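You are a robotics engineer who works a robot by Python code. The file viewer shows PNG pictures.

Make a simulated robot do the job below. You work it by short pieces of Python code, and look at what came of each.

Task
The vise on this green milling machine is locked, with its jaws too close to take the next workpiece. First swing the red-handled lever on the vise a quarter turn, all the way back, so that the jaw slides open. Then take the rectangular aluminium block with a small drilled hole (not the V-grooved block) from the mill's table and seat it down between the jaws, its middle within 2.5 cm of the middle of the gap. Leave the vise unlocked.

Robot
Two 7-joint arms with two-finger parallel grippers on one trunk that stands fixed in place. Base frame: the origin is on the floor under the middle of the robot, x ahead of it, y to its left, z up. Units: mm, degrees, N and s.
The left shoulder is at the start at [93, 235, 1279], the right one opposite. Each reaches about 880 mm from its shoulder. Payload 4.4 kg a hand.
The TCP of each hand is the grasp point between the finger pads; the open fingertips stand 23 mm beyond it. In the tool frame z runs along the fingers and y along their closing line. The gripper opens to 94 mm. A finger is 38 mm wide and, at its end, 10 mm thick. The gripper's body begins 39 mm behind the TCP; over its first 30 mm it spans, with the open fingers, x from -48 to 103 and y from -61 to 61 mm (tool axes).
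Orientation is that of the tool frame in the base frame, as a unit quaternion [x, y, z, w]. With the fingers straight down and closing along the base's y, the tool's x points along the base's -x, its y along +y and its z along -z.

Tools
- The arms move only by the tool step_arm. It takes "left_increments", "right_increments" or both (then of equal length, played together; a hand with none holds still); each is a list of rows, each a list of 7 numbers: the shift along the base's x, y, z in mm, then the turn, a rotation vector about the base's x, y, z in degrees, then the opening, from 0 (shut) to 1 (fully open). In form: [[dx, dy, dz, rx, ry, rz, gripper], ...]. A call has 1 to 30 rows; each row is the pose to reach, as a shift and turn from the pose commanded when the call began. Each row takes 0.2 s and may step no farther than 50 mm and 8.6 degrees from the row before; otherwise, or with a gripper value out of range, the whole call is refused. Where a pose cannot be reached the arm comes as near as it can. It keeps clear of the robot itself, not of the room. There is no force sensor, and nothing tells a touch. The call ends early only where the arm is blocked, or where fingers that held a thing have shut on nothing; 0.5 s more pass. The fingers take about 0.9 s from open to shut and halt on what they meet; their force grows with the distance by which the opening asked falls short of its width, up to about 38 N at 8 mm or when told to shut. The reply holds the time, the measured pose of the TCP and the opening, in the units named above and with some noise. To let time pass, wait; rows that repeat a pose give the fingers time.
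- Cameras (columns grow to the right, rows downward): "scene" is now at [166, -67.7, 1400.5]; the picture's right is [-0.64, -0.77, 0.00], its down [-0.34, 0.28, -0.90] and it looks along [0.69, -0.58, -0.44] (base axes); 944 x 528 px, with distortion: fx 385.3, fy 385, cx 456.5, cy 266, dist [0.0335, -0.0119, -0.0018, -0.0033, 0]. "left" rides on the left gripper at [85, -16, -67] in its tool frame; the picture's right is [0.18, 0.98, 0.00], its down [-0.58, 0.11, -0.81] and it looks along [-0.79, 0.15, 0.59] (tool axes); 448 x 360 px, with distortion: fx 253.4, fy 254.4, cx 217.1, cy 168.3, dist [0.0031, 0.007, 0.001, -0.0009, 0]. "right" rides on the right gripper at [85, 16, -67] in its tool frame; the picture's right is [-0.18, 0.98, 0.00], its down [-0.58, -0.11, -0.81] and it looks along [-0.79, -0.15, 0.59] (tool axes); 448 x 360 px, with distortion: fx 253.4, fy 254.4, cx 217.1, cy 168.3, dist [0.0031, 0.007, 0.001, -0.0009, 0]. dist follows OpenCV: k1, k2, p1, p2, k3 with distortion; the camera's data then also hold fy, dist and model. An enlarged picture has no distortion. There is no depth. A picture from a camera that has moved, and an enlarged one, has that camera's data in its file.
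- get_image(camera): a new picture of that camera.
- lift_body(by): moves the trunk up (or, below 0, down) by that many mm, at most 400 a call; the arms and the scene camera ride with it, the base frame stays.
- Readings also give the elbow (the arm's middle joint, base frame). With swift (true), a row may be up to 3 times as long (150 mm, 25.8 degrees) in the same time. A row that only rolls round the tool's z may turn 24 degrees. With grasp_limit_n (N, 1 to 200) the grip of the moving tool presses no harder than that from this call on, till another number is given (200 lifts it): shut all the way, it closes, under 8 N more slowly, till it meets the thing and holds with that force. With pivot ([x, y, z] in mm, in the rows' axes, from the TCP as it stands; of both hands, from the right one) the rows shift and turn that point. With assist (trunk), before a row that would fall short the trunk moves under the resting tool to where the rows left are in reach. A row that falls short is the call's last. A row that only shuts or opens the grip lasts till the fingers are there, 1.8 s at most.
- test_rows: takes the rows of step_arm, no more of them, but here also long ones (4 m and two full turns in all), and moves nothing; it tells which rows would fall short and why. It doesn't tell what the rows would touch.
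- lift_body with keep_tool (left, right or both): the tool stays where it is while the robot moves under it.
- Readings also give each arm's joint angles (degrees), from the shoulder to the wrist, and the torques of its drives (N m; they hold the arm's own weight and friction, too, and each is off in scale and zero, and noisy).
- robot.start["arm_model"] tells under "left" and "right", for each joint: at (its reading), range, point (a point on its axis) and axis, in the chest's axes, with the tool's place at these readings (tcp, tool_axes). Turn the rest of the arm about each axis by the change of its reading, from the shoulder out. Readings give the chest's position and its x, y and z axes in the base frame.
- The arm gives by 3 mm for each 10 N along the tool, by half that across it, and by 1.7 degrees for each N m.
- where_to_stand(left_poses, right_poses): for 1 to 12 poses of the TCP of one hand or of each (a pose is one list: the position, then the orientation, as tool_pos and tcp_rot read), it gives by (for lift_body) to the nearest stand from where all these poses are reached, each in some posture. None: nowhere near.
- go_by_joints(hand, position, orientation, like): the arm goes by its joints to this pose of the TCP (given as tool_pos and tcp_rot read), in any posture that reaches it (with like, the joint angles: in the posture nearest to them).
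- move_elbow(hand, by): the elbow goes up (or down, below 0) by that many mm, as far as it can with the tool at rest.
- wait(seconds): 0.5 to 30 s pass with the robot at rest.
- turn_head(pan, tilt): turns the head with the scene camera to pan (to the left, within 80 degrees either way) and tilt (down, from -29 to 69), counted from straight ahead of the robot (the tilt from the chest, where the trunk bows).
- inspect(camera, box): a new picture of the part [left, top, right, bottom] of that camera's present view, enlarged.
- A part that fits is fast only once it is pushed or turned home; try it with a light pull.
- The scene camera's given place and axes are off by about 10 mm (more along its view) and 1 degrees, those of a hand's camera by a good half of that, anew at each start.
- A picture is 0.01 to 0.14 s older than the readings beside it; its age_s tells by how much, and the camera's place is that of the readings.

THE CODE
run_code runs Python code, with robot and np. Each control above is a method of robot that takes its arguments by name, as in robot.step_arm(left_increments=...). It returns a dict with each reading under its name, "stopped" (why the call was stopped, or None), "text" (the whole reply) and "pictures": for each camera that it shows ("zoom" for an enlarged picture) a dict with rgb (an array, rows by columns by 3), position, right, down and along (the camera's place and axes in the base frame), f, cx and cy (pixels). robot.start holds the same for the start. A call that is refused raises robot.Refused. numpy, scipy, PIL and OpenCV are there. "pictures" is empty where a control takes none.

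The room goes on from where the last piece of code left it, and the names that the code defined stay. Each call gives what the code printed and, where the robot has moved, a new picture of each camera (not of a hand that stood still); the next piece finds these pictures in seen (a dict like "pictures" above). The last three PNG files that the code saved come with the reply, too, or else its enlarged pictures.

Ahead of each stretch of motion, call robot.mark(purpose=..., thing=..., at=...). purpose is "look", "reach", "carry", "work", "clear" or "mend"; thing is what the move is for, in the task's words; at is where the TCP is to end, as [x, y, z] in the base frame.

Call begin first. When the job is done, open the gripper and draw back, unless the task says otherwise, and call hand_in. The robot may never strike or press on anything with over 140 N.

Request:
begin()

```text
The code runs in /workdir/runs/start0.
t: 0.0
left_tool_pos: [386.2, -45.8, 1500.2]
left_tcp_rot: [0.001, 1.0, -0.001, 0.0]
left_finger_gap: 94.0
left_joint angles: [125.3, 36.0, -51.5, 89.1, -53.1, 115.2, -83.2]
left_joint torques: [19.17, 6.63, 7.23, -6.49, 0.25, -0.11, 0.25]
left_elbow: [397.3, 258.7, 1499.0]
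right_tool_pos: [363.7, -478.6, 1450.4]
right_tcp_rot: [0.001, 1.0, 0.0, 0.0]
right_finger_gap: 94.1
right_joint angles: [38.0, 121.9, -1.0, 99.6, 128.6, -114.7, 20.4]
right_joint torques: [6.98, 15.84, 8.17, -3.69, -0.09, 0.15, 0.21]
right_elbow: [69.5, -564.8, 1449.0]
trunk travel left (down, up): [-258.0, 130.0]
chest position: [52.2, -0.5, 1249.8]
chest axes: [[0.9964, -0.0004, -0.0851], [0.0004, 1.0, 0.0], [0.0851, 0.0, 0.9964]]
head pan, tilt: [-39.9, 26.1]
at 0 s; pictures: scene, right, left
```

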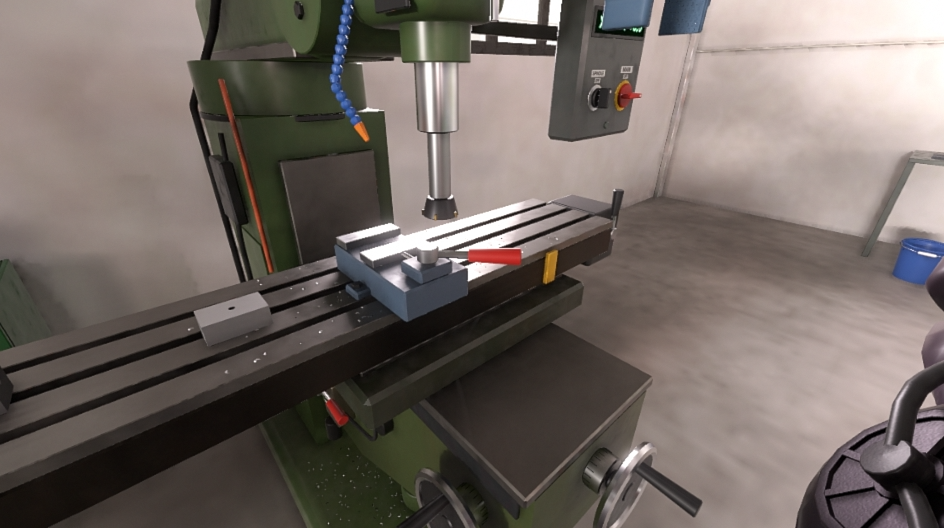

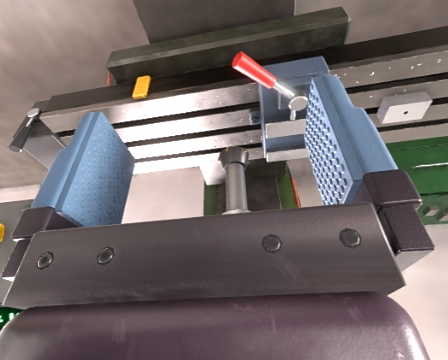

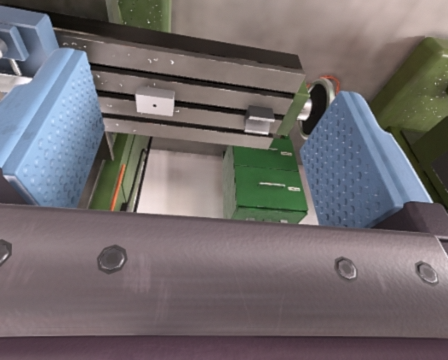

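```python
print(robot.start.keys())
for k,p in robot.start['pictures'].items():
    print(k,{a:(b if a!='rgb' else b.shape) for a,b in p.items()})
print(robot.start['arm_model'])
from PIL import Image
Z={}
def zoom(cam,box,name):
    r=robot.inspect(camera=cam,box=box)
    p=r['pictures']['zoom']; Z[name]=p
    Image.fromarray(p['rgb']).save(name+'.png')
    print(name,{a:(b if a!='rgb' else b.shape) for a,b in p.items()})
    return p
zoom('scene',[320,190,540,330],'s_vise')
zoom('right',[220,40,350,170],'r_vise')
zoom('scene',[170,270,300,360],'s_block')
```

```text
dict_keys(['stopped', 'text', 't', 'left_tool_pos', 'left_tcp_rot', 'left_finger_gap', 'left_joint angles', 'left_joint torques', 'left_elbow', 'right_tool_pos', 'right_tcp_rot', 'right_finger_gap', 'right_joint angles', 'right_joint torques', 'right_elbow', 'trunk travel left (down, up)', 'chest position', 'chest axes', 'head pan, tilt', 'pictures', 'arm_model'])
scene {'position': array([ 166. ,  -67.7, 1400.5]), 'right': array([-0.6415, -0.7671,  0.    ]), 'down': array([-0.3378,  0.2824, -0.8979]), 'along': array([ 0.6888, -0.576 , -0.4403]), 'f': 385.3, 'cx': 456.5, 'cy': 266.0, 'fy': 385.0, 'dist': array([ 0.0335, -0.0119, -0.0018, -0.0033,  0.    ]), 'model': 'radial', 'age_s': 0.05, 'rgb': (528, 944, 3)}
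right {'position': array([ 279.8, -462.8, 1517.5]), 'right': array([0.1855, 0.9827, 0.0014]), 'down': array([ 0.581 , -0.1109,  0.8063]), 'along': array([ 0.7925, -0.1488, -0.5914]), 'f': 253.4, 'cx': 217.1, 'cy': 168.3, 'fy': 254.4, 'dist': array([ 0.0031,  0.007 ,  0.001 , -0.0009,  0.    ]), 'model': 'radial', 'age_s': 0.055, 'rgb': (360, 448, 3)}
left {'position': array([ 301.2,  -60.7, 1568.7]), 'right': array([-0.1832,  0.9831, -0.0015]), 'down': array([0.5817, 0.1096, 0.806 ]), 'along': array([ 0.7925,  0.1467, -0.5919]), 'f': 253.4, 'cx': 217.1, 'cy': 168.3, 'fy': 254.4, 'dist': array([ 0.0031,  0.007 ,  0.001 , -0.0009,  0.    ]), 'model': 'radial', 'age_s': 0.028, 'rgb': (360, 448, 3)}
{'left': {'at': [125.3, 35.99, -51.47, 89.11, -53.1, 115.16, -83.22], 'range': [[-66.0, 170.0], [-23.0, 147.0], [-147.0, 147.0], [2.0, 144.0], [-164.0, 164.0], [-115.0, 115.0], [-172.0, 172.0]], 'point': [[20.0, 170.8, 0.0], [37.8, 234.6, 32.9], [124.6, 251.0, 102.3], [322.2, 260.8, 277.1], [331.1, 166.5, 342.4], [297.6, -44.6, 440.1], [302.3, -44.7, 385.3]], 'axis': [[0.0, -0.9553, -0.2955], [-0.5778, -0.2412, 0.7797], [-0.7726, -0.1462, -0.6178], [0.6158, -0.409, -0.6734], [0.1422, 0.8984, -0.4156], [0.9895, -0.1175, 0.0846], [-0.0851, 0.0012, 0.9964]], 'slides': [False, False, False, False, False, False, False], 'tcp': [311.4, -44.8, 278.7], 'tool_axes': [[-0.9964, -0.0005, -0.0851], [-0.0004, 1.0, -0.0012], [0.0851, -0.0012, -0.9964]]}, 'right': {'at': [38.01, 121.93, -1.01, 99.6, 128.62, -114.65, 20.41], 'range': [[-66.0, 170.0], [-23.0, 147.0], [-147.0, 147.0], [2.0, 144.0], [-164.0, 164.0], [-115.0, 115.0], [-172.0, 172.0]], 'point': [[20.0, -170.8, 0.0], [33.5, -243.4, 4.4], [15.9, -340.5, 58.0], [0.1, -561.6, 201.4], [89.3, -552.8, 273.5], [280.5, -478.7, 388.4], [285.2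, -478.7, 333.6]], 'axis': [[0.0, -0.9553, 0.2955], [-0.7879, -0.182, -0.5883], [-0.1567, -0.8646, 0.4774], [-0.5815, 0.4715, 0.663], [0.8133, 0.3154, 0.489], [0.3462, -0.9377, 0.0291], [0.0858, 0.0008, -0.9963]], 'slides': [False, False, False, False, False, False, False], 'tcp': [294.4, -478.6, 227.0], 'tool_axes': [[-0.9963, 0.0015, -0.0858], [0.0014, 1.0, 0.0009], [0.0858, 0.0008, -0.9963]]}}
s_vise {'position': array([ 166. ,  -67.7, 1400.5]), 'right': array([-0.6415, -0.7671,  0.    ]), 'down': array([-0.3378,  0.2824, -0.8979]), 'along': array([ 0.6888, -0.576 , -0.4403]), 'f': 1440.1, 'cx': 568.9, 'cy': 283.4, 'age_s': 0.05, 'rgb': (523, 944, 3)}
r_vise {'position': array([ 279.8, -462.8, 1517.5]), 'right': array([0.1855, 0.9827, 0.0014]), 'down': array([ 0.581 , -0.1109,  0.8063]), 'along': array([ 0.7925, -0.1488, -0.5914]), 'f': 701.1, 'cx': 36.0, 'cy': 353.6, 'age_s': 0.055, 'rgb': (358, 448, 3)}
s_block {'position': array([ 166. ,  -67.7, 1400.5]), 'right': array([-0.6415, -0.7671,  0.    ]), 'down': array([-0.3378,  0.2824, -0.8979]), 'along': array([ 0.6888, -0.576 , -0.4403]), 'f': 2257.6, 'cx': 1747.4, 'cy': -24.2, 'age_s': 0.05, 'rgb': (523, 944, 3)}
at 0 s; pictures: s_vise.png, r_vise.png, s_block.png
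```

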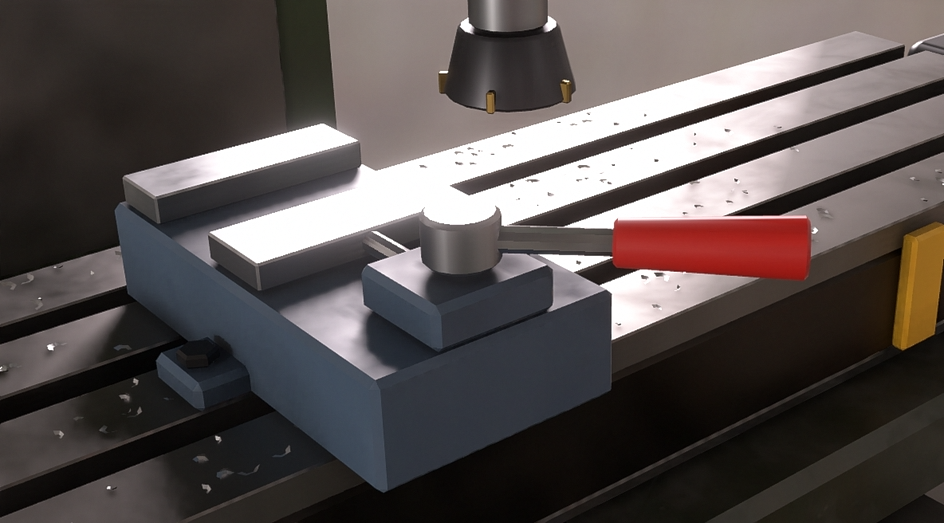

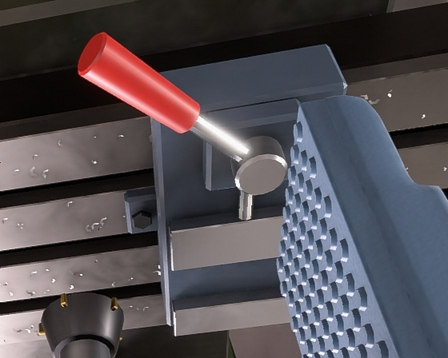

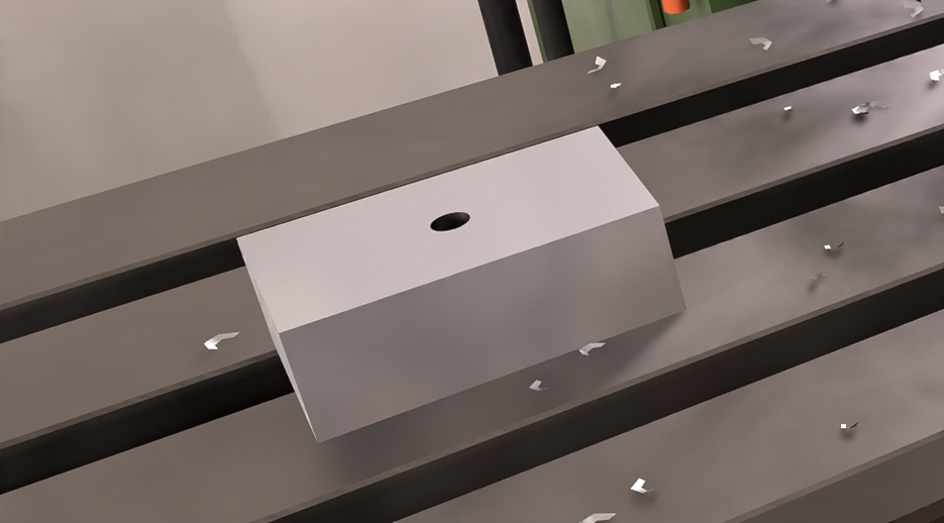

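```python
def zoom(cam,box,name,up=1):
    r=robot.inspect(camera=cam,box=box)
    p=dict(r['pictures']['zoom']); 
    im=Image.fromarray(p['rgb'])
    if up!=1:
        im=im.resize((im.width*up,im.height*up),Image.LANCZOS)
        p['rgb']=np.array(im); p['f']*=up; p['cx']=(p['cx']+.5)*up-.5; p['cy']=(p['cy']+.5)*up-.5
    Z[name]=p
    im.save(name+'.png')
    print(name,{a:(b if a!='rgb' else b.shape) for a,b in p.items()})
    return p
zoom('left',[120,70,195,130],'l_block',2)
zoom('right',[368,78,443,138],'r_block',2)
zoom('left',[0,0,100,80],'l_vise',2)
```

```text
l_block {'position': array([ 301.2,  -60.7, 1568.7]), 'right': array([-0.1832,  0.9831, -0.0015]), 'down': array([0.5817, 0.1096, 0.806 ]), 'along': array([ 0.7925,  0.1467, -0.5919]), 'f': 3030.0, 'cx': 1159.7, 'cy': 1172.3, 'age_s': 0.028, 'rgb': (716, 896, 3)}
r_block {'position': array([ 279.8, -462.8, 1517.5]), 'right': array([0.1855, 0.9827, 0.0014]), 'down': array([ 0.581 , -0.1109,  0.8063]), 'along': array([ 0.7925, -0.1488, -0.5914]), 'f': 3042.2, 'cx': -1806.7, 'cy': 1079.7, 'age_s': 0.055, 'rgb': (716, 896, 3)}
l_vise {'position': array([ 301.2,  -60.7, 1568.7]), 'right': array([-0.1832,  0.9831, -0.0015]), 'down': array([0.5817, 0.1096, 0.806 ]), 'along': array([ 0.7925,  0.1467, -0.5919]), 'f': 2281.8, 'cx': 1940.9, 'cy': 1504.3, 'age_s': 0.028, 'rgb': (716, 896, 3)}
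at 0 s; pictures: l_block.png, r_block.png, l_vise.png
```

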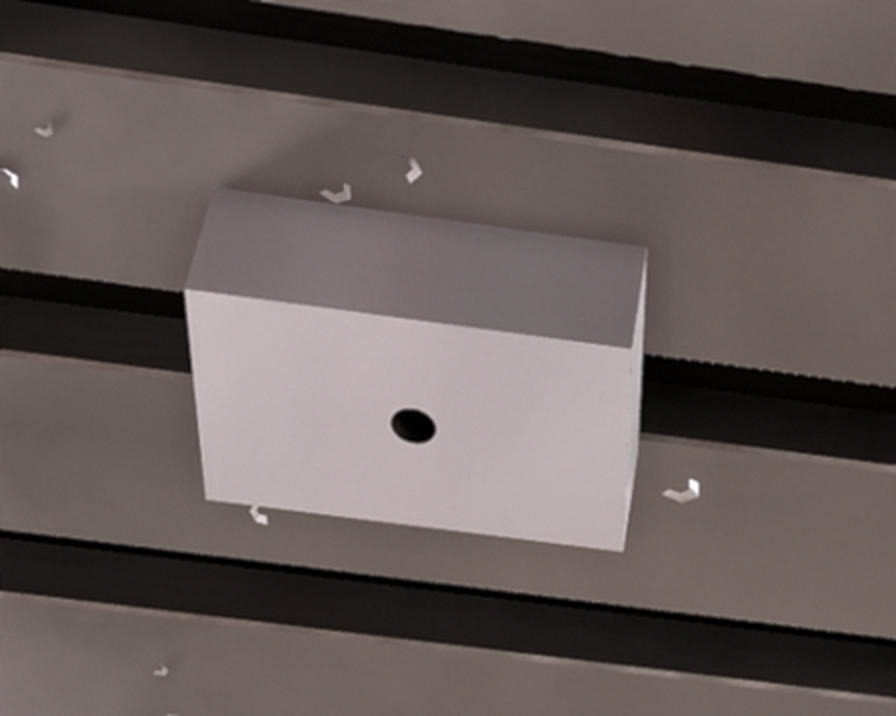

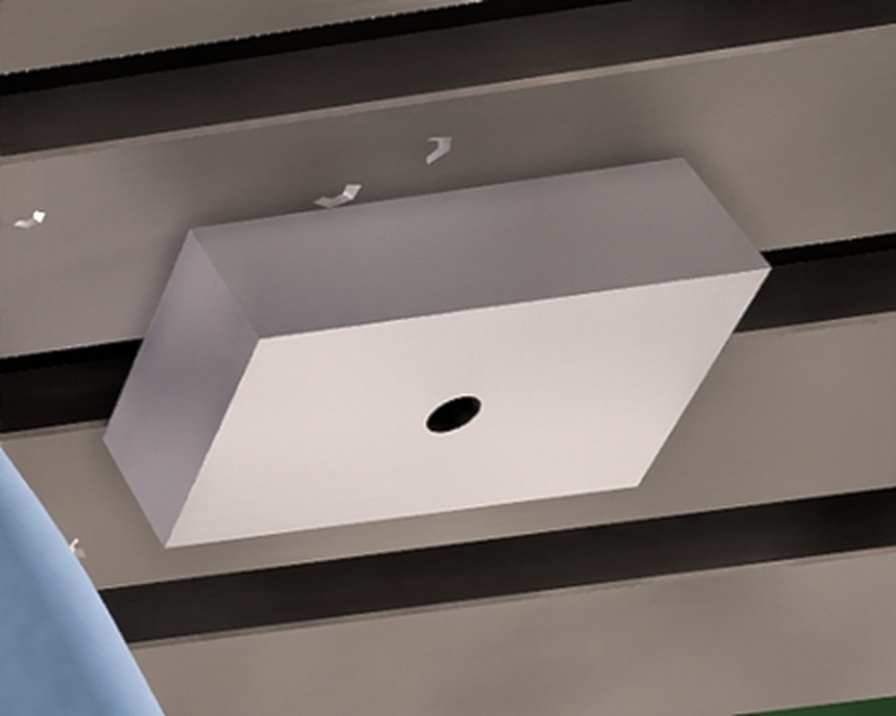

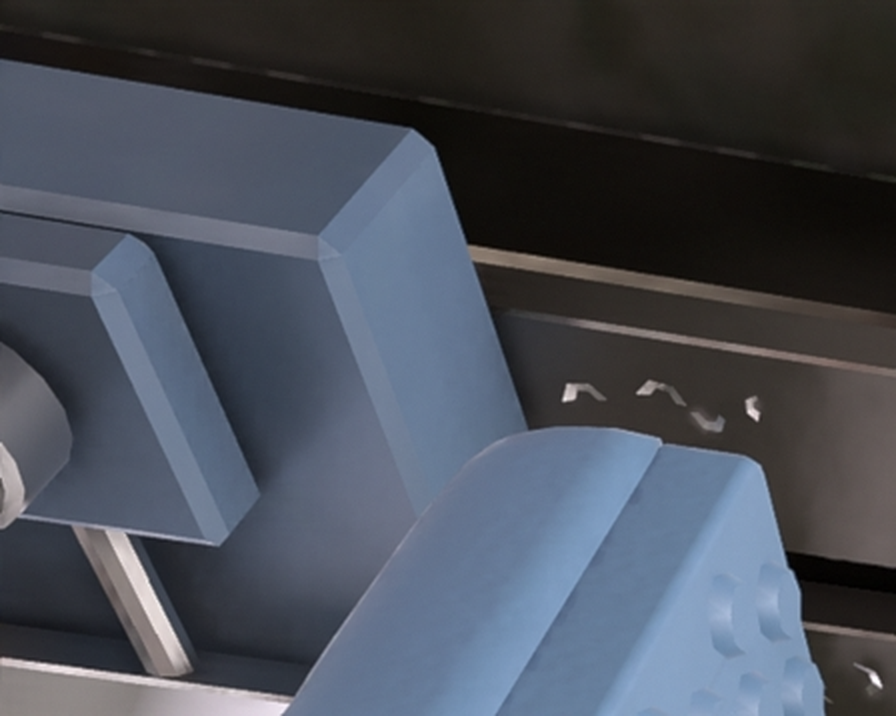

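```python
def ray(p,uv):
    d=p['along']+p['right']*(uv[0]-p['cx'])/p['f']+p['down']*(uv[1]-p['cy'])/p['f']
    return np.array(p['position'],float),d/np.linalg.norm(d)
def tri(obs):
    A=np.zeros((3,3));b=np.zeros(3);R=[]
    for n,uv in obs:
        o,d=ray(Z[n],uv);M=np.eye(3)-np.outer(d,d);A+=M;b+=M@o;R.append((o,M))
    x=np.linalg.solve(A,b)
    return x.round(1),[round(float(np.linalg.norm(M@(x-o))),1) for o,M in R]
OBS={
'b_nrt':[('s_block',(659,206)),('l_block',(186,289)),('r_block',(260,338))],
'b_nlt':[('s_block',(279,332)),('l_block',(632,348)),('r_block',(771,267))],
'b_flt':[('s_block',(237,239)),('l_block',(623,551)),('r_block',(638,486))],
'b_frt':[('s_block',(598,126)),('l_block',(206,498)),('r_block',(166,547))],
'b_nrb':[('s_block',(686,309)),('l_block',(218,188)),('r_block',(192,229))],
'b_nlb':[('s_block',(318,442)),('l_block',(647,247)),('r_block',(683,157))],
'hole':[('s_block',(450,221.5)),('l_block',(413,425.5)),('r_block',(453,414))],
}
for k,o in OBS.items(): print(k,tri(o))
zoom('right',[225,45,325,125],'r_v1',2)
zoom('right',[240,95,330,167],'r_v2',2)
zoom('scene',[395,225,535,305],'s_v1')
```

```text
b_nrt (array([ 690. , -171.3, 1104.4]), [8.9, 5.4, 4.2])
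b_nlt (array([ 690.3,  -89.9, 1103.1]), [8.9, 5.6, 4.5])
b_flt (array([ 742. ,  -89.4, 1102.5]), [8.4, 5.0, 4.3])
b_frt (array([ 740.8, -171. , 1104.4]), [8.7, 5.0, 4.2])
b_nrb (array([ 690. , -171.3, 1074.3]), [8.6, 5.5, 4.0])
b_nlb (array([ 690.3,  -90.1, 1072.8]), [8.9, 5.8, 4.4])
hole (array([ 715.9, -130.5, 1103.6]), [8.8, 5.3, 4.3])
r_v1 {'position': array([ 279.8, -462.8, 1517.5]), 'right': array([0.1855, 0.9827, 0.0014]), 'down': array([ 0.581 , -0.1109,  0.8063]), 'along': array([ 0.7925, -0.1488, -0.5914]), 'f': 2270.0, 'cx': -70.5, 'cy': 1102.3, 'age_s': 0.055, 'rgb': (716, 896, 3)}
r_v2 {'position': array([ 279.8, -462.8, 1517.5]), 'right': array([0.1855, 0.9827, 0.0014]), 'down': array([ 0.581 , -0.1109,  0.8063]), 'along': array([ 0.7925, -0.1488, -0.5914]), 'f': 2520.8, 'cx': -227.3, 'cy': 728.5, 'age_s': 0.055, 'rgb': (716, 896, 3)}
s_v1 {'position': array([ 166. ,  -67.7, 1400.5]), 'right': array([-0.6415, -0.7671,  0.    ]), 'down': array([-0.3378,  0.2824, -0.8979]), 'along': array([ 0.6888, -0.576 , -0.4403]), 'f': 2517.5, 'cx': 415.7, 'cy': 267.6, 'age_s': 0.05, 'rgb': (523, 944, 3)}
at 0 s; pictures: r_v1.png, r_v2.png, s_v1.png
```

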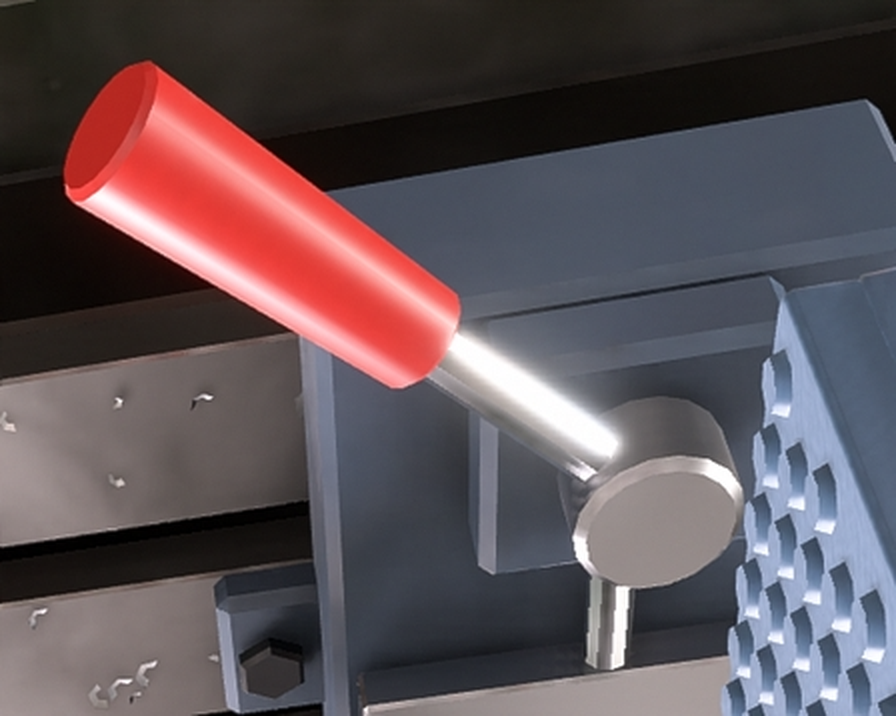

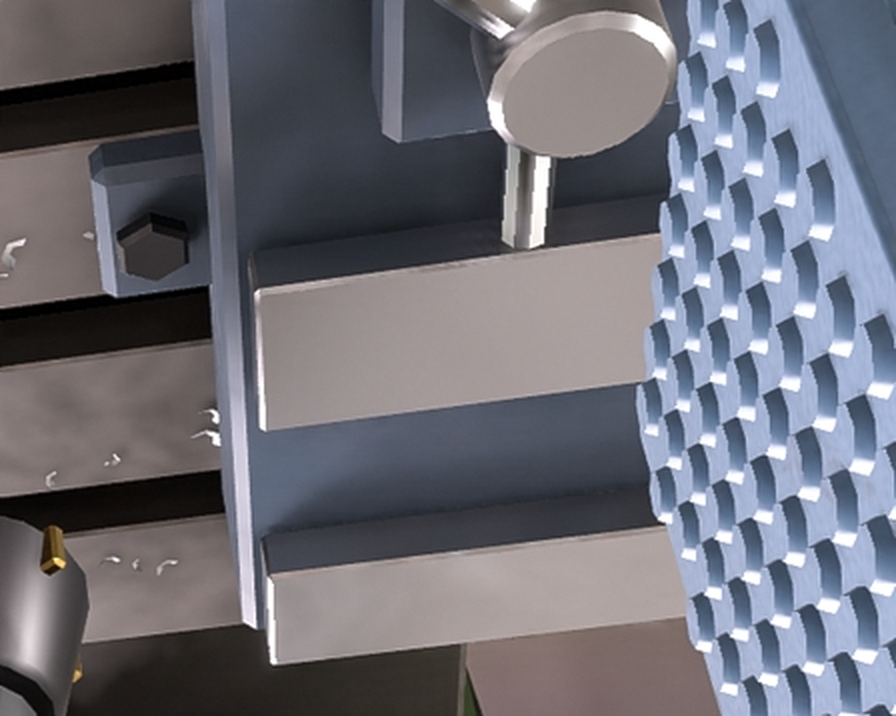

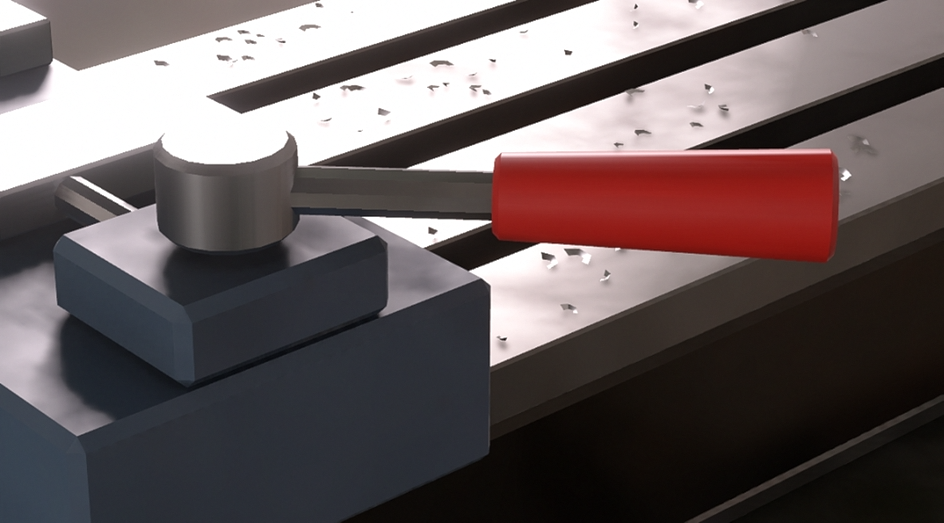

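```python
from scipy.optimize import least_squares
from scipy.spatial.transform import Rotation as Rot
OBS.update({
'v_nlt':[('s_v1',(80,443)),('l_vise',(328,248))],
'v_nlb':[('s_vise',(384,491)),('l_vise',(422,137)),('r_v1',(873,103))],
'p_nlt':[('s_v1',(184,313)),('l_vise',(101,284))],
'p_nlb':[('s_v1',(187,385)),('l_vise',(139,240)),('r_v1',(777,281))],
'hub':[('s_v1',(226,138)),('r_v1',(659,529))],
'h_end':[('s_v1',(834,206)),('r_v1',(108,128))],
'h_in':[('s_v1',(496,196)),('r_v1',(422,339))],
'fj_nrt':[('s_vise',(360,141)),('r_v2',(272,574))],
'fj_frt':[('s_vise',(324,124)),('r_v2',(275,663))],
'fj_nrb':[('s_vise',(361,164)),('r_v2',(264,538))],
})
def camof(n): return n[0]
def corr(p,e):
    R=np.stack([p['right'],p['down'],p['along']],1)
    U,_,Vt=np.linalg.svd(R);R=U@Vt
    pos=np.array(p['position'],float)+R@e[:3]
    R=R@Rot.from_rotvec(np.radians(e[3:6])).as_matrix()
    return pos,R
def proj(n,X,E):
    p=Z[n];pos,R=corr(p,E[camof(n)]);c=R.T@(np.array(X,float)-pos)
    return np.array([p['cx']+p['f']*c[0]/c[2],p['cy']+p['f']*c[1]/c[2]])
LEVEL=[['b_nrt','b_nlt','b_flt','b_frt','hole'],['b_nrb','b_nlb'],['fj_nrt','fj_frt']]
VERT=[('b_nrt','b_nrb'),('b_nlt','b_nlb')]
def bundle():
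    keys=list(OBS)
    x0=np.concatenate([np.zeros(18)]+[tri(OBS[k])[0] for k in keys])
    def un(x): return {'s':x[:6],'l':x[6:12],'r':x[12:18]},{k:x[18+3*i:21+3*i] for i,k in enumerate(keys)}
    def res(x):
        E,P=un(x);r=[]
        for k in keys:
            for n,uv in OBS[k]:
                r+=list((proj(n,P[k],E)-uv)/Z[n]['f']/0.001)
        r+=list(E['s']/np.array([6,6,10,.6,.6,.6]))
        for c in 'lr': r+=list(E[c]/np.array([3.5,3.5,5,.35,.35,.35]))
        for g in LEVEL:
            z=np.array([P[k][2] for k in g]);r+=list((z-z.mean())/.2)
        for a,b in VERT: r+=list((P[a][:2]-P[b][:2])/.3)
        return np.array(r)
    s=least_squares(res,x0,loss='soft_l1',f_scale=2)
    E,P=un(s.x)
    print('cost',s.cost,{c:e.round(2) for c,e in E.items()})
    for k in keys: print(k,P[k].round(1),[np.round(proj(n,P[k],E)-uv,0).tolist() for n,uv in OBS[k]])
    return E,P
E,P=bundle()
def onz(n,uv,z):
    p=Z[n];pos,R=corr(p,E[camof(n)]);d=R@np.array([(uv[0]-p['cx'])/p['f'],(uv[1]-p['cy'])/p['f'],1])
    return (pos+d*(z-pos[2])/d[2]).round(1)
d=P['h_end']-P['hub'];print(np.degrees(np.arctan2(d[1],d[0])),np.linalg.norm(d[:2]))
zoom('scene',[280,0,720,250],'s_top')
zoom('right',[170,120,300,224],'r_sp',2)
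```

```text
cost 10.943365209746798 {'s': array([ 5.52,  4.13,  0.55, -0.05,  0.19,  0.12]), 'l': array([-0.31, -0.27,  8.91, -0.13,  0.02,  0.37]), 'r': array([ 0.64,  2.15, -7.33,  0.11,  0.34, -0.09])}
b_nrt [ 684.2 -169.2 1107.4] [[0.0, 0.0], [1.0, 0.0], [-0.0, 1.0]]
b_nlt [ 683.5  -89.  1107.4] [[1.0, 1.0], [-0.0, 1.0], [0.0, 1.0]]
b_flt [ 733.7  -88.8 1107.4] [[-1.0, -1.0], [-1.0, -1.0], [-0.0, -1.0]]
b_frt [ 734.3 -169.1 1107.5] [[-1.0, 0.0], [0.0, -0.0], [-1.0, -0.0]]
b_nrb [ 684.2 -169.2 1077.4] [[-1.0, 1.0], [-2.0, -0.0], [0.0, -0.0]]
b_nlb [ 683.5  -89.1 1077.4] [[0.0, 1.0], [-0.0, 1.0], [1.0, 0.0]]
hole [ 709.  -129.1 1107.4] [[1.0, 0.0], [1.0, 0.0], [0.0, 0.0]]
v_nlt [ 560.  -313.4 1128.5] [[-2.0, 1.0], [-2.0, -0.0]]
v_nlb [ 561.1 -314.4 1080.9] [[-0.0, -1.0], [1.0, -1.0], [-1.0, -0.0]]
p_nlt [ 561.9 -343.1 1148.9] [[-1.0, 0.0], [-0.0, 0.0]]
p_nlb [ 562.8 -344.3 1131.5] [[2.0, -4.0], [2.0, 1.0], [-1.0, -2.0]]
hub [ 584.9 -372.8 1173.9] [[1.0, 1.0], [1.0, 1.0]]
h_end [ 489.3 -468.4 1162.7] [[-0.0, -0.0], [-0.0, -0.0]]
h_in [ 542.3 -416.1 1161.6] [[2.0, 2.0], [1.0, 1.0]]
fj_nrt [ 744.8 -426.5 1143.6] [[0.0, 0.0], [0.0, 0.0]]
fj_frt [ 779.1 -426.6 1143.6] [[-0.0, -1.0], [-0.0, -1.0]]
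fj_nrb [ 746.2 -426.9 1131.1] [[-0.0, -0.0], [-0.0, -0.0]]
-134.97831270861596 135.23387570944448
s_top {'position': array([ 166. ,  -67.7, 1400.5]), 'right': array([-0.6415, -0.7671,  0.    ]), 'down': array([-0.3378,  0.2824, -0.8979]), 'along': array([ 0.6888, -0.576 , -0.4403]), 'f': 817.9, 'cx': 379.3, 'cy': 555.9, 'age_s': 0.05, 'rgb': (523, 944, 3)}
r_sp {'position': array([ 279.8, -462.8, 1517.5]), 'right': array([0.1855, 0.9827, 0.0014]), 'down': array([ 0.581 , -0.1109,  0.8063]), 'along': array([ 0.7925, -0.1488, -0.5914]), 'f': 1747.0, 'cx': 324.7, 'cy': 333.5, 'age_s': 0.055, 'rgb': (716, 896, 3)}
at 0 s; pictures: s_top.png, r_sp.png
```

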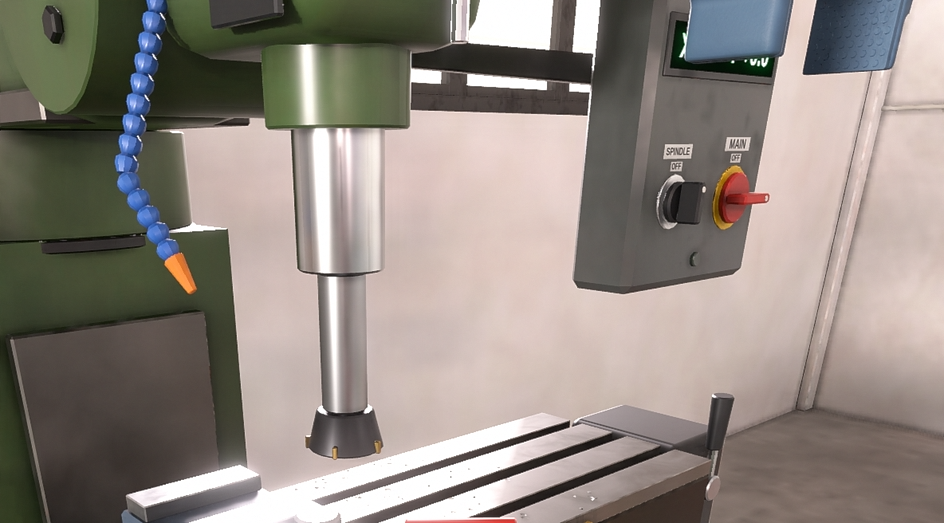

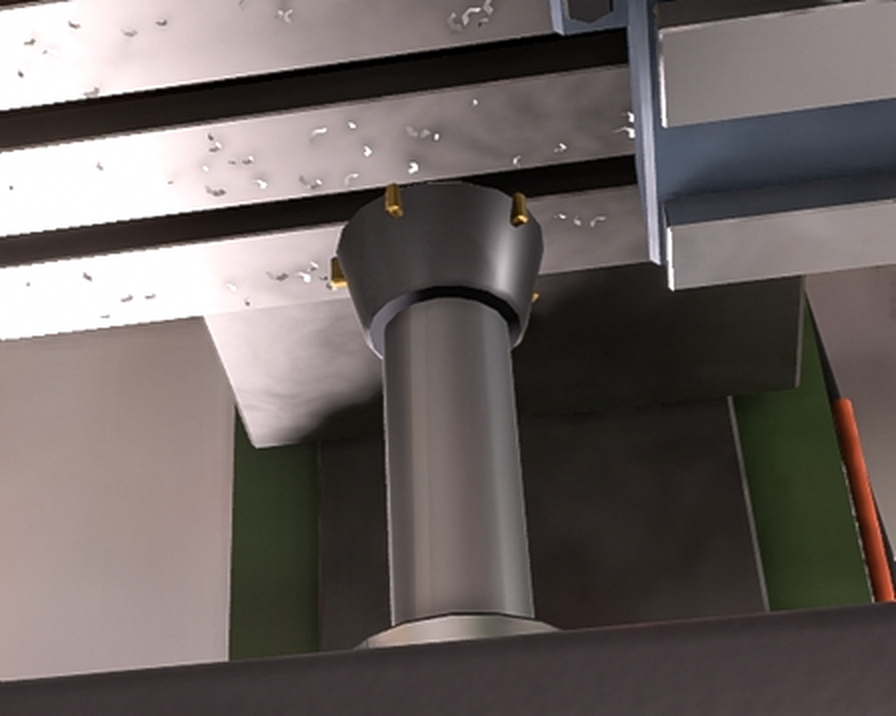

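```python
print('mj far right',onz('r_v2',(265,430),1143.6),'near right',onz('r_v2',(259,291),1143.6))
print('mj left',onz('s_vise',(211,232),1143.6),onz('s_vise',(258,264),1143.6),'fj left',onz('s_vise',(124,176),1143.6),onz('s_vise',(158,196),1143.6))
zoom('scene',[300,60,480,170],'s_noz')
robot.mark(purpose='look',thing='mill head, spindle and coolant nozzle over the vise',at=list(map(float,robot.start['right_tool_pos'])))
r=robot.turn_head(pan=-25,tilt=10);print(r['text'])
r=robot.get_image(camera='scene');S2=r['pictures']['scene'];Image.fromarray(S2['rgb']).save('scene2.png')
print({a:b for a,b in S2.items() if a!='rgb'})
```

```text
mj far right [ 694.6 -426.9 1143.6] near right [ 652.2 -427.  1143.6]
mj left [ 692.5 -317.5 1143.6] [ 651.  -317.  1143.6] fj left [ 777.3 -316.7 1143.6] [ 744.4 -318.  1143.6]
s_noz {'position': array([ 166. ,  -67.7, 1400.5]), 'right': array([-0.6415, -0.7671,  0.    ]), 'down': array([-0.3378,  0.2824, -0.8979]), 'along': array([ 0.6888, -0.576 , -0.4403]), 'f': 1850.0, 'cx': 786.4, 'cy': 978.8, 'age_s': 0.05, 'rgb': (523, 944, 3)}
t: 1.2
left_tool_pos: [386.2, -45.7, 1500.2]
left_tcp_rot: [0.001, 1.0, -0.001, 0.0]
left_finger_gap: 94.0
left_joint angles: [125.3, 36.0, -51.5, 89.1, -53.1, 115.2, -83.2]
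left_joint torques: [19.18, 6.5, 7.38, -6.02, 0.2, -0.11, 0.23]
left_elbow: [397.3, 258.7, 1499.0]
right_tool_pos: [363.9, -478.5, 1450.4]
right_tcp_rot: [0.001, 1.0, 0.0, 0.0]
right_finger_gap: 94.1
right_joint angles: [38.0, 121.9, -1.0, 99.6, 128.6, -114.7, 20.4]
right_joint torques: [6.94, 16.05, 7.84, -4.07, -0.16, 0.11, 0.24]
right_elbow: [69.5, -564.8, 1449.0]
trunk travel left (down, up): [-258.0, 130.0]
chest position: [52.2, -0.5, 1249.8]
chest axes: [[0.9964, 0.0, -0.0851], [0.0, 1.0, 0.0], [0.0851, 0.0, 0.9964]]
head pan, tilt: [-25.0, 10.0]
{'position': array([ 183. ,  -45.6, 1430.7]), 'right': array([-0.4225, -0.9063,  0.    ]), 'down': array([-0.1572,  0.0733, -0.9848]), 'along': array([ 0.8926, -0.4161, -0.1735]), 'f': 385.3, 'cx': 456.5, 'cy': 266.0, 'fy': 385.0, 'dist': array([ 0.0335, -0.0119, -0.0018, -0.0033,  0.    ]), 'model': 'radial', 'age_s': 0.035}
at 1 s; pictures: scene, s_noz.png, scene2.png
```

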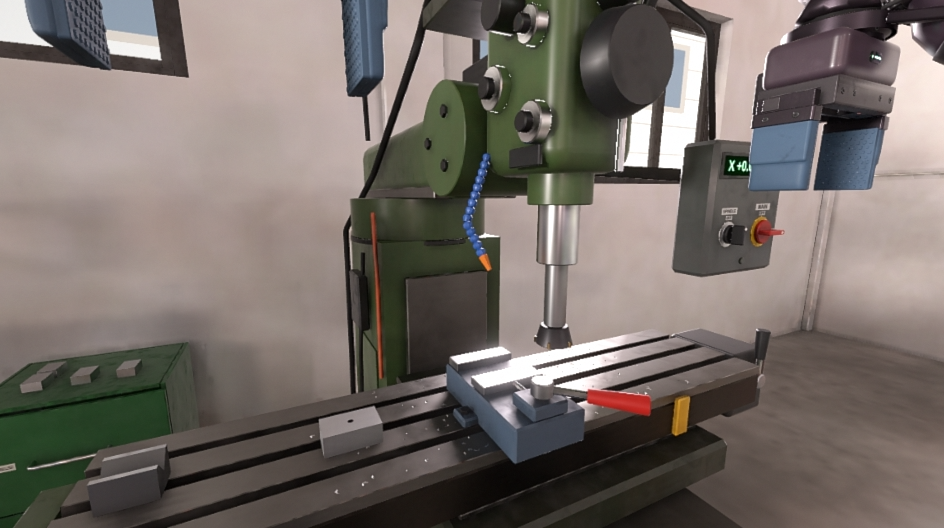

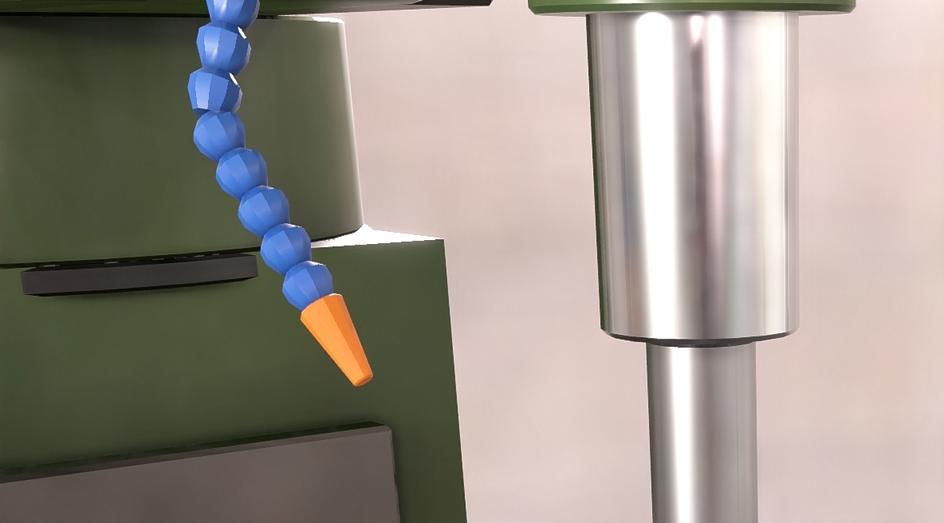

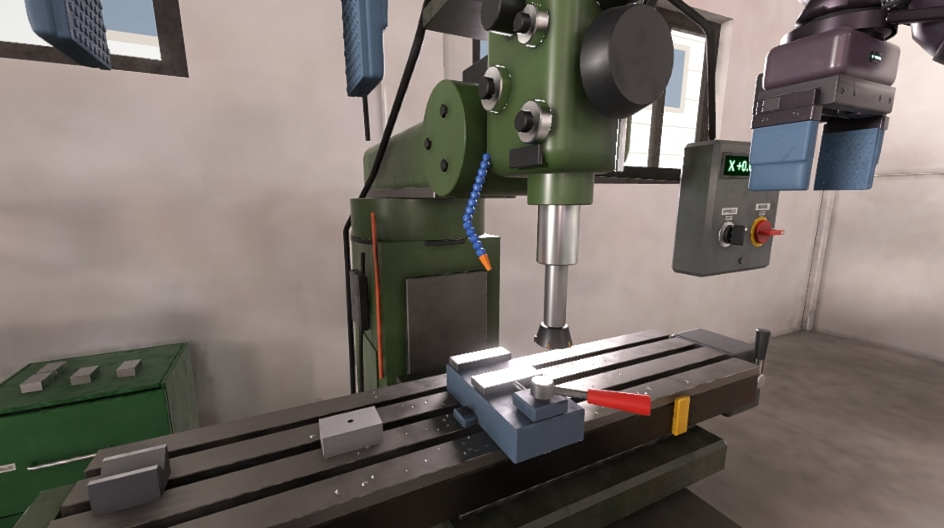

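```python
zoom('scene',[430,190,600,290],'s2_noz')
zoom('scene',[430,310,680,470],'s2_vise')
zoom('scene',[400,0,760,220],'s2_head')
for k in ['hub','h_end','v_nlt','v_nlb','fj_nrt','fj_frt']: print(k,proj('s2_vise',P[k],E).round(1))
```

```text
s2_noz {'position': array([ 183. ,  -45.6, 1430.7]), 'right': array([-0.4225, -0.9063,  0.    ]), 'down': array([-0.1572,  0.0733, -0.9848]), 'along': array([ 0.8926, -0.4161, -0.1735]), 'f': 2016.0, 'cx': 166.1, 'cy': 396.8, 'age_s': 0.035, 'rgb': (523, 944, 3)}
s2_vise {'position': array([ 183. ,  -45.6, 1430.7]), 'right': array([-0.4225, -0.9063,  0.    ]), 'down': array([-0.1572,  0.0733, -0.9848]), 'along': array([ 0.8926, -0.4161, -0.1735]), 'f': 1267.2, 'cx': 149.4, 'cy': -144.9, 'age_s': 0.035, 'rgb': (523, 944, 3)}
s2_head {'position': array([ 183. ,  -45.6, 1430.7]), 'right': array([-0.4225, -0.9063,  0.    ]), 'down': array([-0.1572,  0.0733, -0.9848]), 'along': array([ 0.8926, -0.4161, -0.1735]), 'f': 930.0, 'cx': 176.8, 'cy': 631.8, 'age_s': 0.035, 'rgb': (523, 944, 3)}
hub [430.7 233.1]
h_end [780.2 313.9]
v_nlt [343.8 397.1]
v_nlb [341.4 502.7]
fj_nrt [328.7 143.5]
fj_frt [296.3 122.4]
at 1 s; pictures: s2_noz.png, s2_vise.png, s2_head.png
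```

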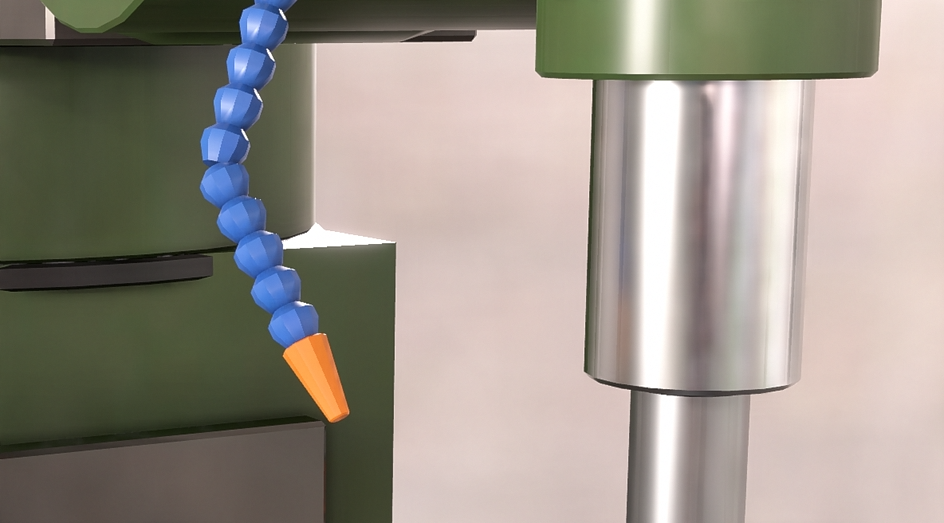

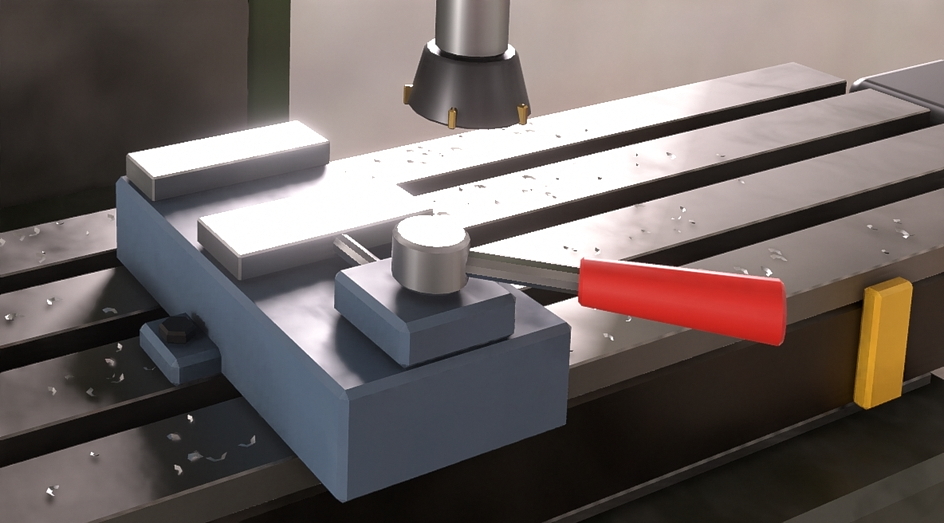

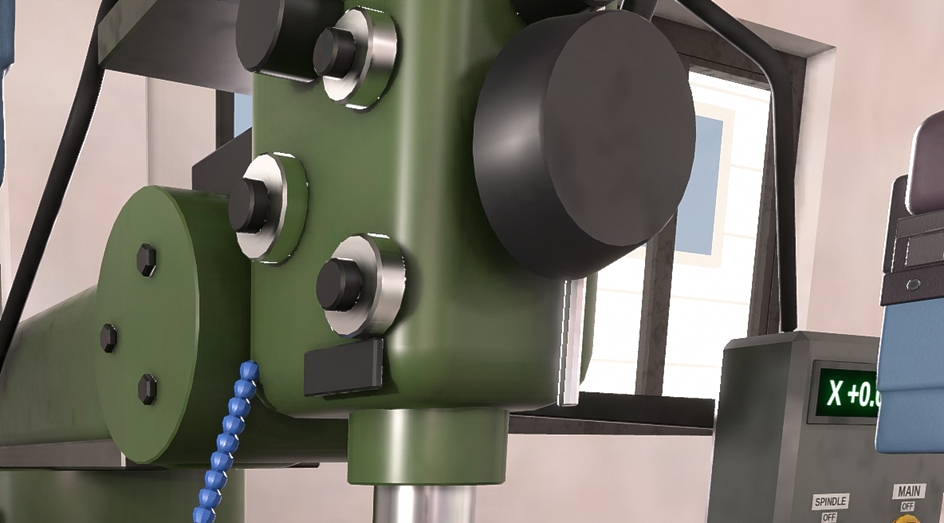

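```python
def cray(n,uv):
    p=Z[n];pos,R=corr(p,E[camof(n)]);d=R@np.array([(uv[0]-p['cx'])/p['f'],(uv[1]-p['cy'])/p['f'],1]);return pos,d/np.linalg.norm(d)
def ctri(obs):
    A=np.zeros((3,3));b=np.zeros(3);R=[]
    for n,uv in obs:
        o,d=cray(n,uv);M=np.eye(3)-np.outer(d,d);A+=M;b+=M@o;R.append((o,M))
    x=np.linalg.solve(A,b)
    return x.round(1),[round(float(np.linalg.norm(M@(x-o))),1) for o,M in R]
print('nozzle',ctri([('s_noz',(363,380)),('s2_noz',(338,417+2))]))
print('bead',ctri([('s_noz',(215,92)),('s2_noz',(225,145+2))]))
print('bead',ctri([('s_noz',(219,135)),('s2_noz',(224,184+2))]))
print('insert',ctri([('s_vise',(567,91)),('s2_vise',(523,115+2)),('r_sp',(393,201))]))
print('insert',ctri([('s_vise',(490,102)),('s2_vise',(452,118+2)),('r_sp',(519,209))]))
print('cutter top',ctri([('s_vise',(508,20)),('s2_vise',(471,48)),('r_sp',(447,345))]))
print('quill bottom',ctri([('s_noz',(700,328)),('s2_noz',(692,378))]))
print('hose top',ctri([('s_top',(156,2)),('s2_head',(240,408))]))
# forward kinematics from the arm model
AM=robot.start['arm_model']['right']
def fk(q,r):
    T=np.eye(4);pts=[]
    for i in range(7):
        p=np.array(AM['point'][i]);a=np.array(AM['axis'][i]);a=a/np.linalg.norm(a)
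        pts.append(T[:3,:3]@p+T[:3,3])
        R=Rot.from_rotvec(a*np.radians(q[i]-AM['at'][i])).as_matrix()
        M=np.eye(4);M[:3,:3]=R;M[:3,3]=p-R@p;T=T@M
    C=np.array(r['chest axes']).T;c=np.array(r['chest position'])
    return c+C@(T[:3,:3]@np.array(AM['tcp'])+T[:3,3]),C@T[:3,:3]@np.array(AM['tool_axes']).T,np.array([c+C@p for p in pts])
print(fk(r['right_joint angles'],r))
```

```text
nozzle (array([ 744.9, -377.9, 1303.7]), [0.4, 0.4])
bead (array([ 792. , -359.7, 1390.5]), [0.6, 0.6])
bead (array([ 786.7, -356.8, 1377.8]), [0.5, 0.5])
insert (array([ 688.4, -514. , 1165.3]), [0.2, 0.8, 0.6])
insert (array([ 700.5, -475.4, 1165.1]), [0.6, 0.6, 0.0])
cutter top (array([ 722. , -503.3, 1196.8]), [0.4, 1.8, 2.1])
quill bottom (array([ 701.5, -487.1, 1315.8]), [0.5, 0.5])
hose top (array([ 577.1, -277.9, 1457. ]), [7.2, 7.2])
Traceback (most recent call last):
  File "code7", line 29, in <module>
    print(fk(r['right_joint angles'],r))
             ~^^^^^^^^^^^^^^^^^^^^^^
KeyError: 'right_joint angles'
at 1 s; pictures: none, as the robot has not moved
```

```python
r=robot.start
print(fk(r['right_joint angles'],r))
print('nozzle',ctri([('s_noz',(363,380)),('s2_noz',(338-.5,417+3.2))]))
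zoom('scene',[700,0,944,200],'s2_grip')
from PIL import ImageDraw
def draw_tool(name,pos,R,out):
    im=Image.fromarray(Z[name]['rgb']).copy();d=ImageDraw.Draw(im)
    def L(a,b,c): d.line([tuple(proj(name,pos+R@np.array(a,float),E)),tuple(proj(name,pos+R@np.array(b,float),E))],fill=c)
    for z,c in((-39,'yellow'),(-69,'lime'),(-100,'cyan')):
        q=[(-48,-61,z),(48,-61,z),(48,61,z),(-48,61,z)]
        for i in range(4):L(q[i],q[(i+1)%4],c)
    for y in(-47,47):L((-19,y,23),(19,y,23),'red');L((0,y,23),(0,y,0),'red')
    L((0,0,0),(0,0,-162),'white')
    im.save(out)
draw_tool('s2_grip',np.array(r['right_tool_pos']),Rot.from_quat(r['right_tcp_rot']).as_matrix(),'g.png')
R0=Rot.from_quat([0,1,0,0])
def ori(yaw=0,tilt=0): return Rot.from_euler('z',yaw,degrees=True)*Rot.from_euler('y',-tilt,degrees=True)*R0
HUB=np.array([585,-372.8,1162.])
def lev(a,rad=100): return HUB+rad*np.array([np.cos(np.radians(180+a)),np.sin(np.radians(180+a)),0])
def rows(poses,cur):
    return [list(map(float,np.r_[np.array(p)-cur[0],(R*cur[1].inv()).as_rotvec(degrees=True),g])) for p,R,g in poses]
cur=(np.array(r['right_tool_pos']),Rot.from_quat(r['right_tcp_rot']))
pl=[(lev(45)+[0,0,70],ori(45),.6),(lev(45),ori(45),.6)]+[(lev(a),ori(a),.6) for a in(30,15,0,-15,-30,-45)]+[(lev(-45)+[0,0,70],ori(-45),.6),([700,-129,1180],ori(0,15),1),([709,-129,1112],ori(0,15),1),([709,-129,1190],ori(0,15),1),([712,-373,1190],ori(0,15),1),([712,-373,1166],ori(0,15),1)]
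print(robot.test_rows(right_increments=rows(pl,cur))['text'])
```

```text
(array([ 364.64255698, -479.31287249, 1450.79921345]), array([[-1.00001512e+00,  1.53733134e-03, -1.13163664e-04],
       [ 1.56372735e-03,  1.00000013e+00,  5.78195144e-04],
       [ 1.12921865e-04,  5.88633330e-04, -1.00001528e+00]]), array([[  72.05968   , -171.308     , 1248.098     ],
       [  85.85328801, -243.914095  , 1251.33132363],
       [  72.8749412 , -341.03368504, 1306.19747779],
       [  69.33031695, -562.18798243, 1450.33492959],
       [ 164.35287509, -553.4211363 , 1514.57752614],
       [ 364.66044902, -479.37694355, 1612.80111908],
       [ 364.6349835 , -479.38913865, 1557.79843245]]))
nozzle (array([ 742.4, -376.4, 1304. ]), [0.2, 0.2])
s2_grip {'position': array([ 183. ,  -45.6, 1430.7]), 'right': array([-0.4225, -0.9063,  0.    ]), 'down': array([-0.1572,  0.0733, -0.9848]), 'along': array([ 0.8926, -0.4161, -0.1735]), 'f': 1020.6, 'cx': -346.2, 'cy': 692.3, 'age_s': 0.035, 'rgb': (523, 944, 3)}
right hand would fall short: row 10, 11, 12, 13, 14 (row 10: joint 1, 2 at its end (1 is at the shoulder); short by 167.0 mm and 31.0 degrees; another posture of the arm reaches the last pose; with assist the robot looks for a place from which the rows are in reach)
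at 1 s; pictures: scene, s2_grip.png, g.png
```

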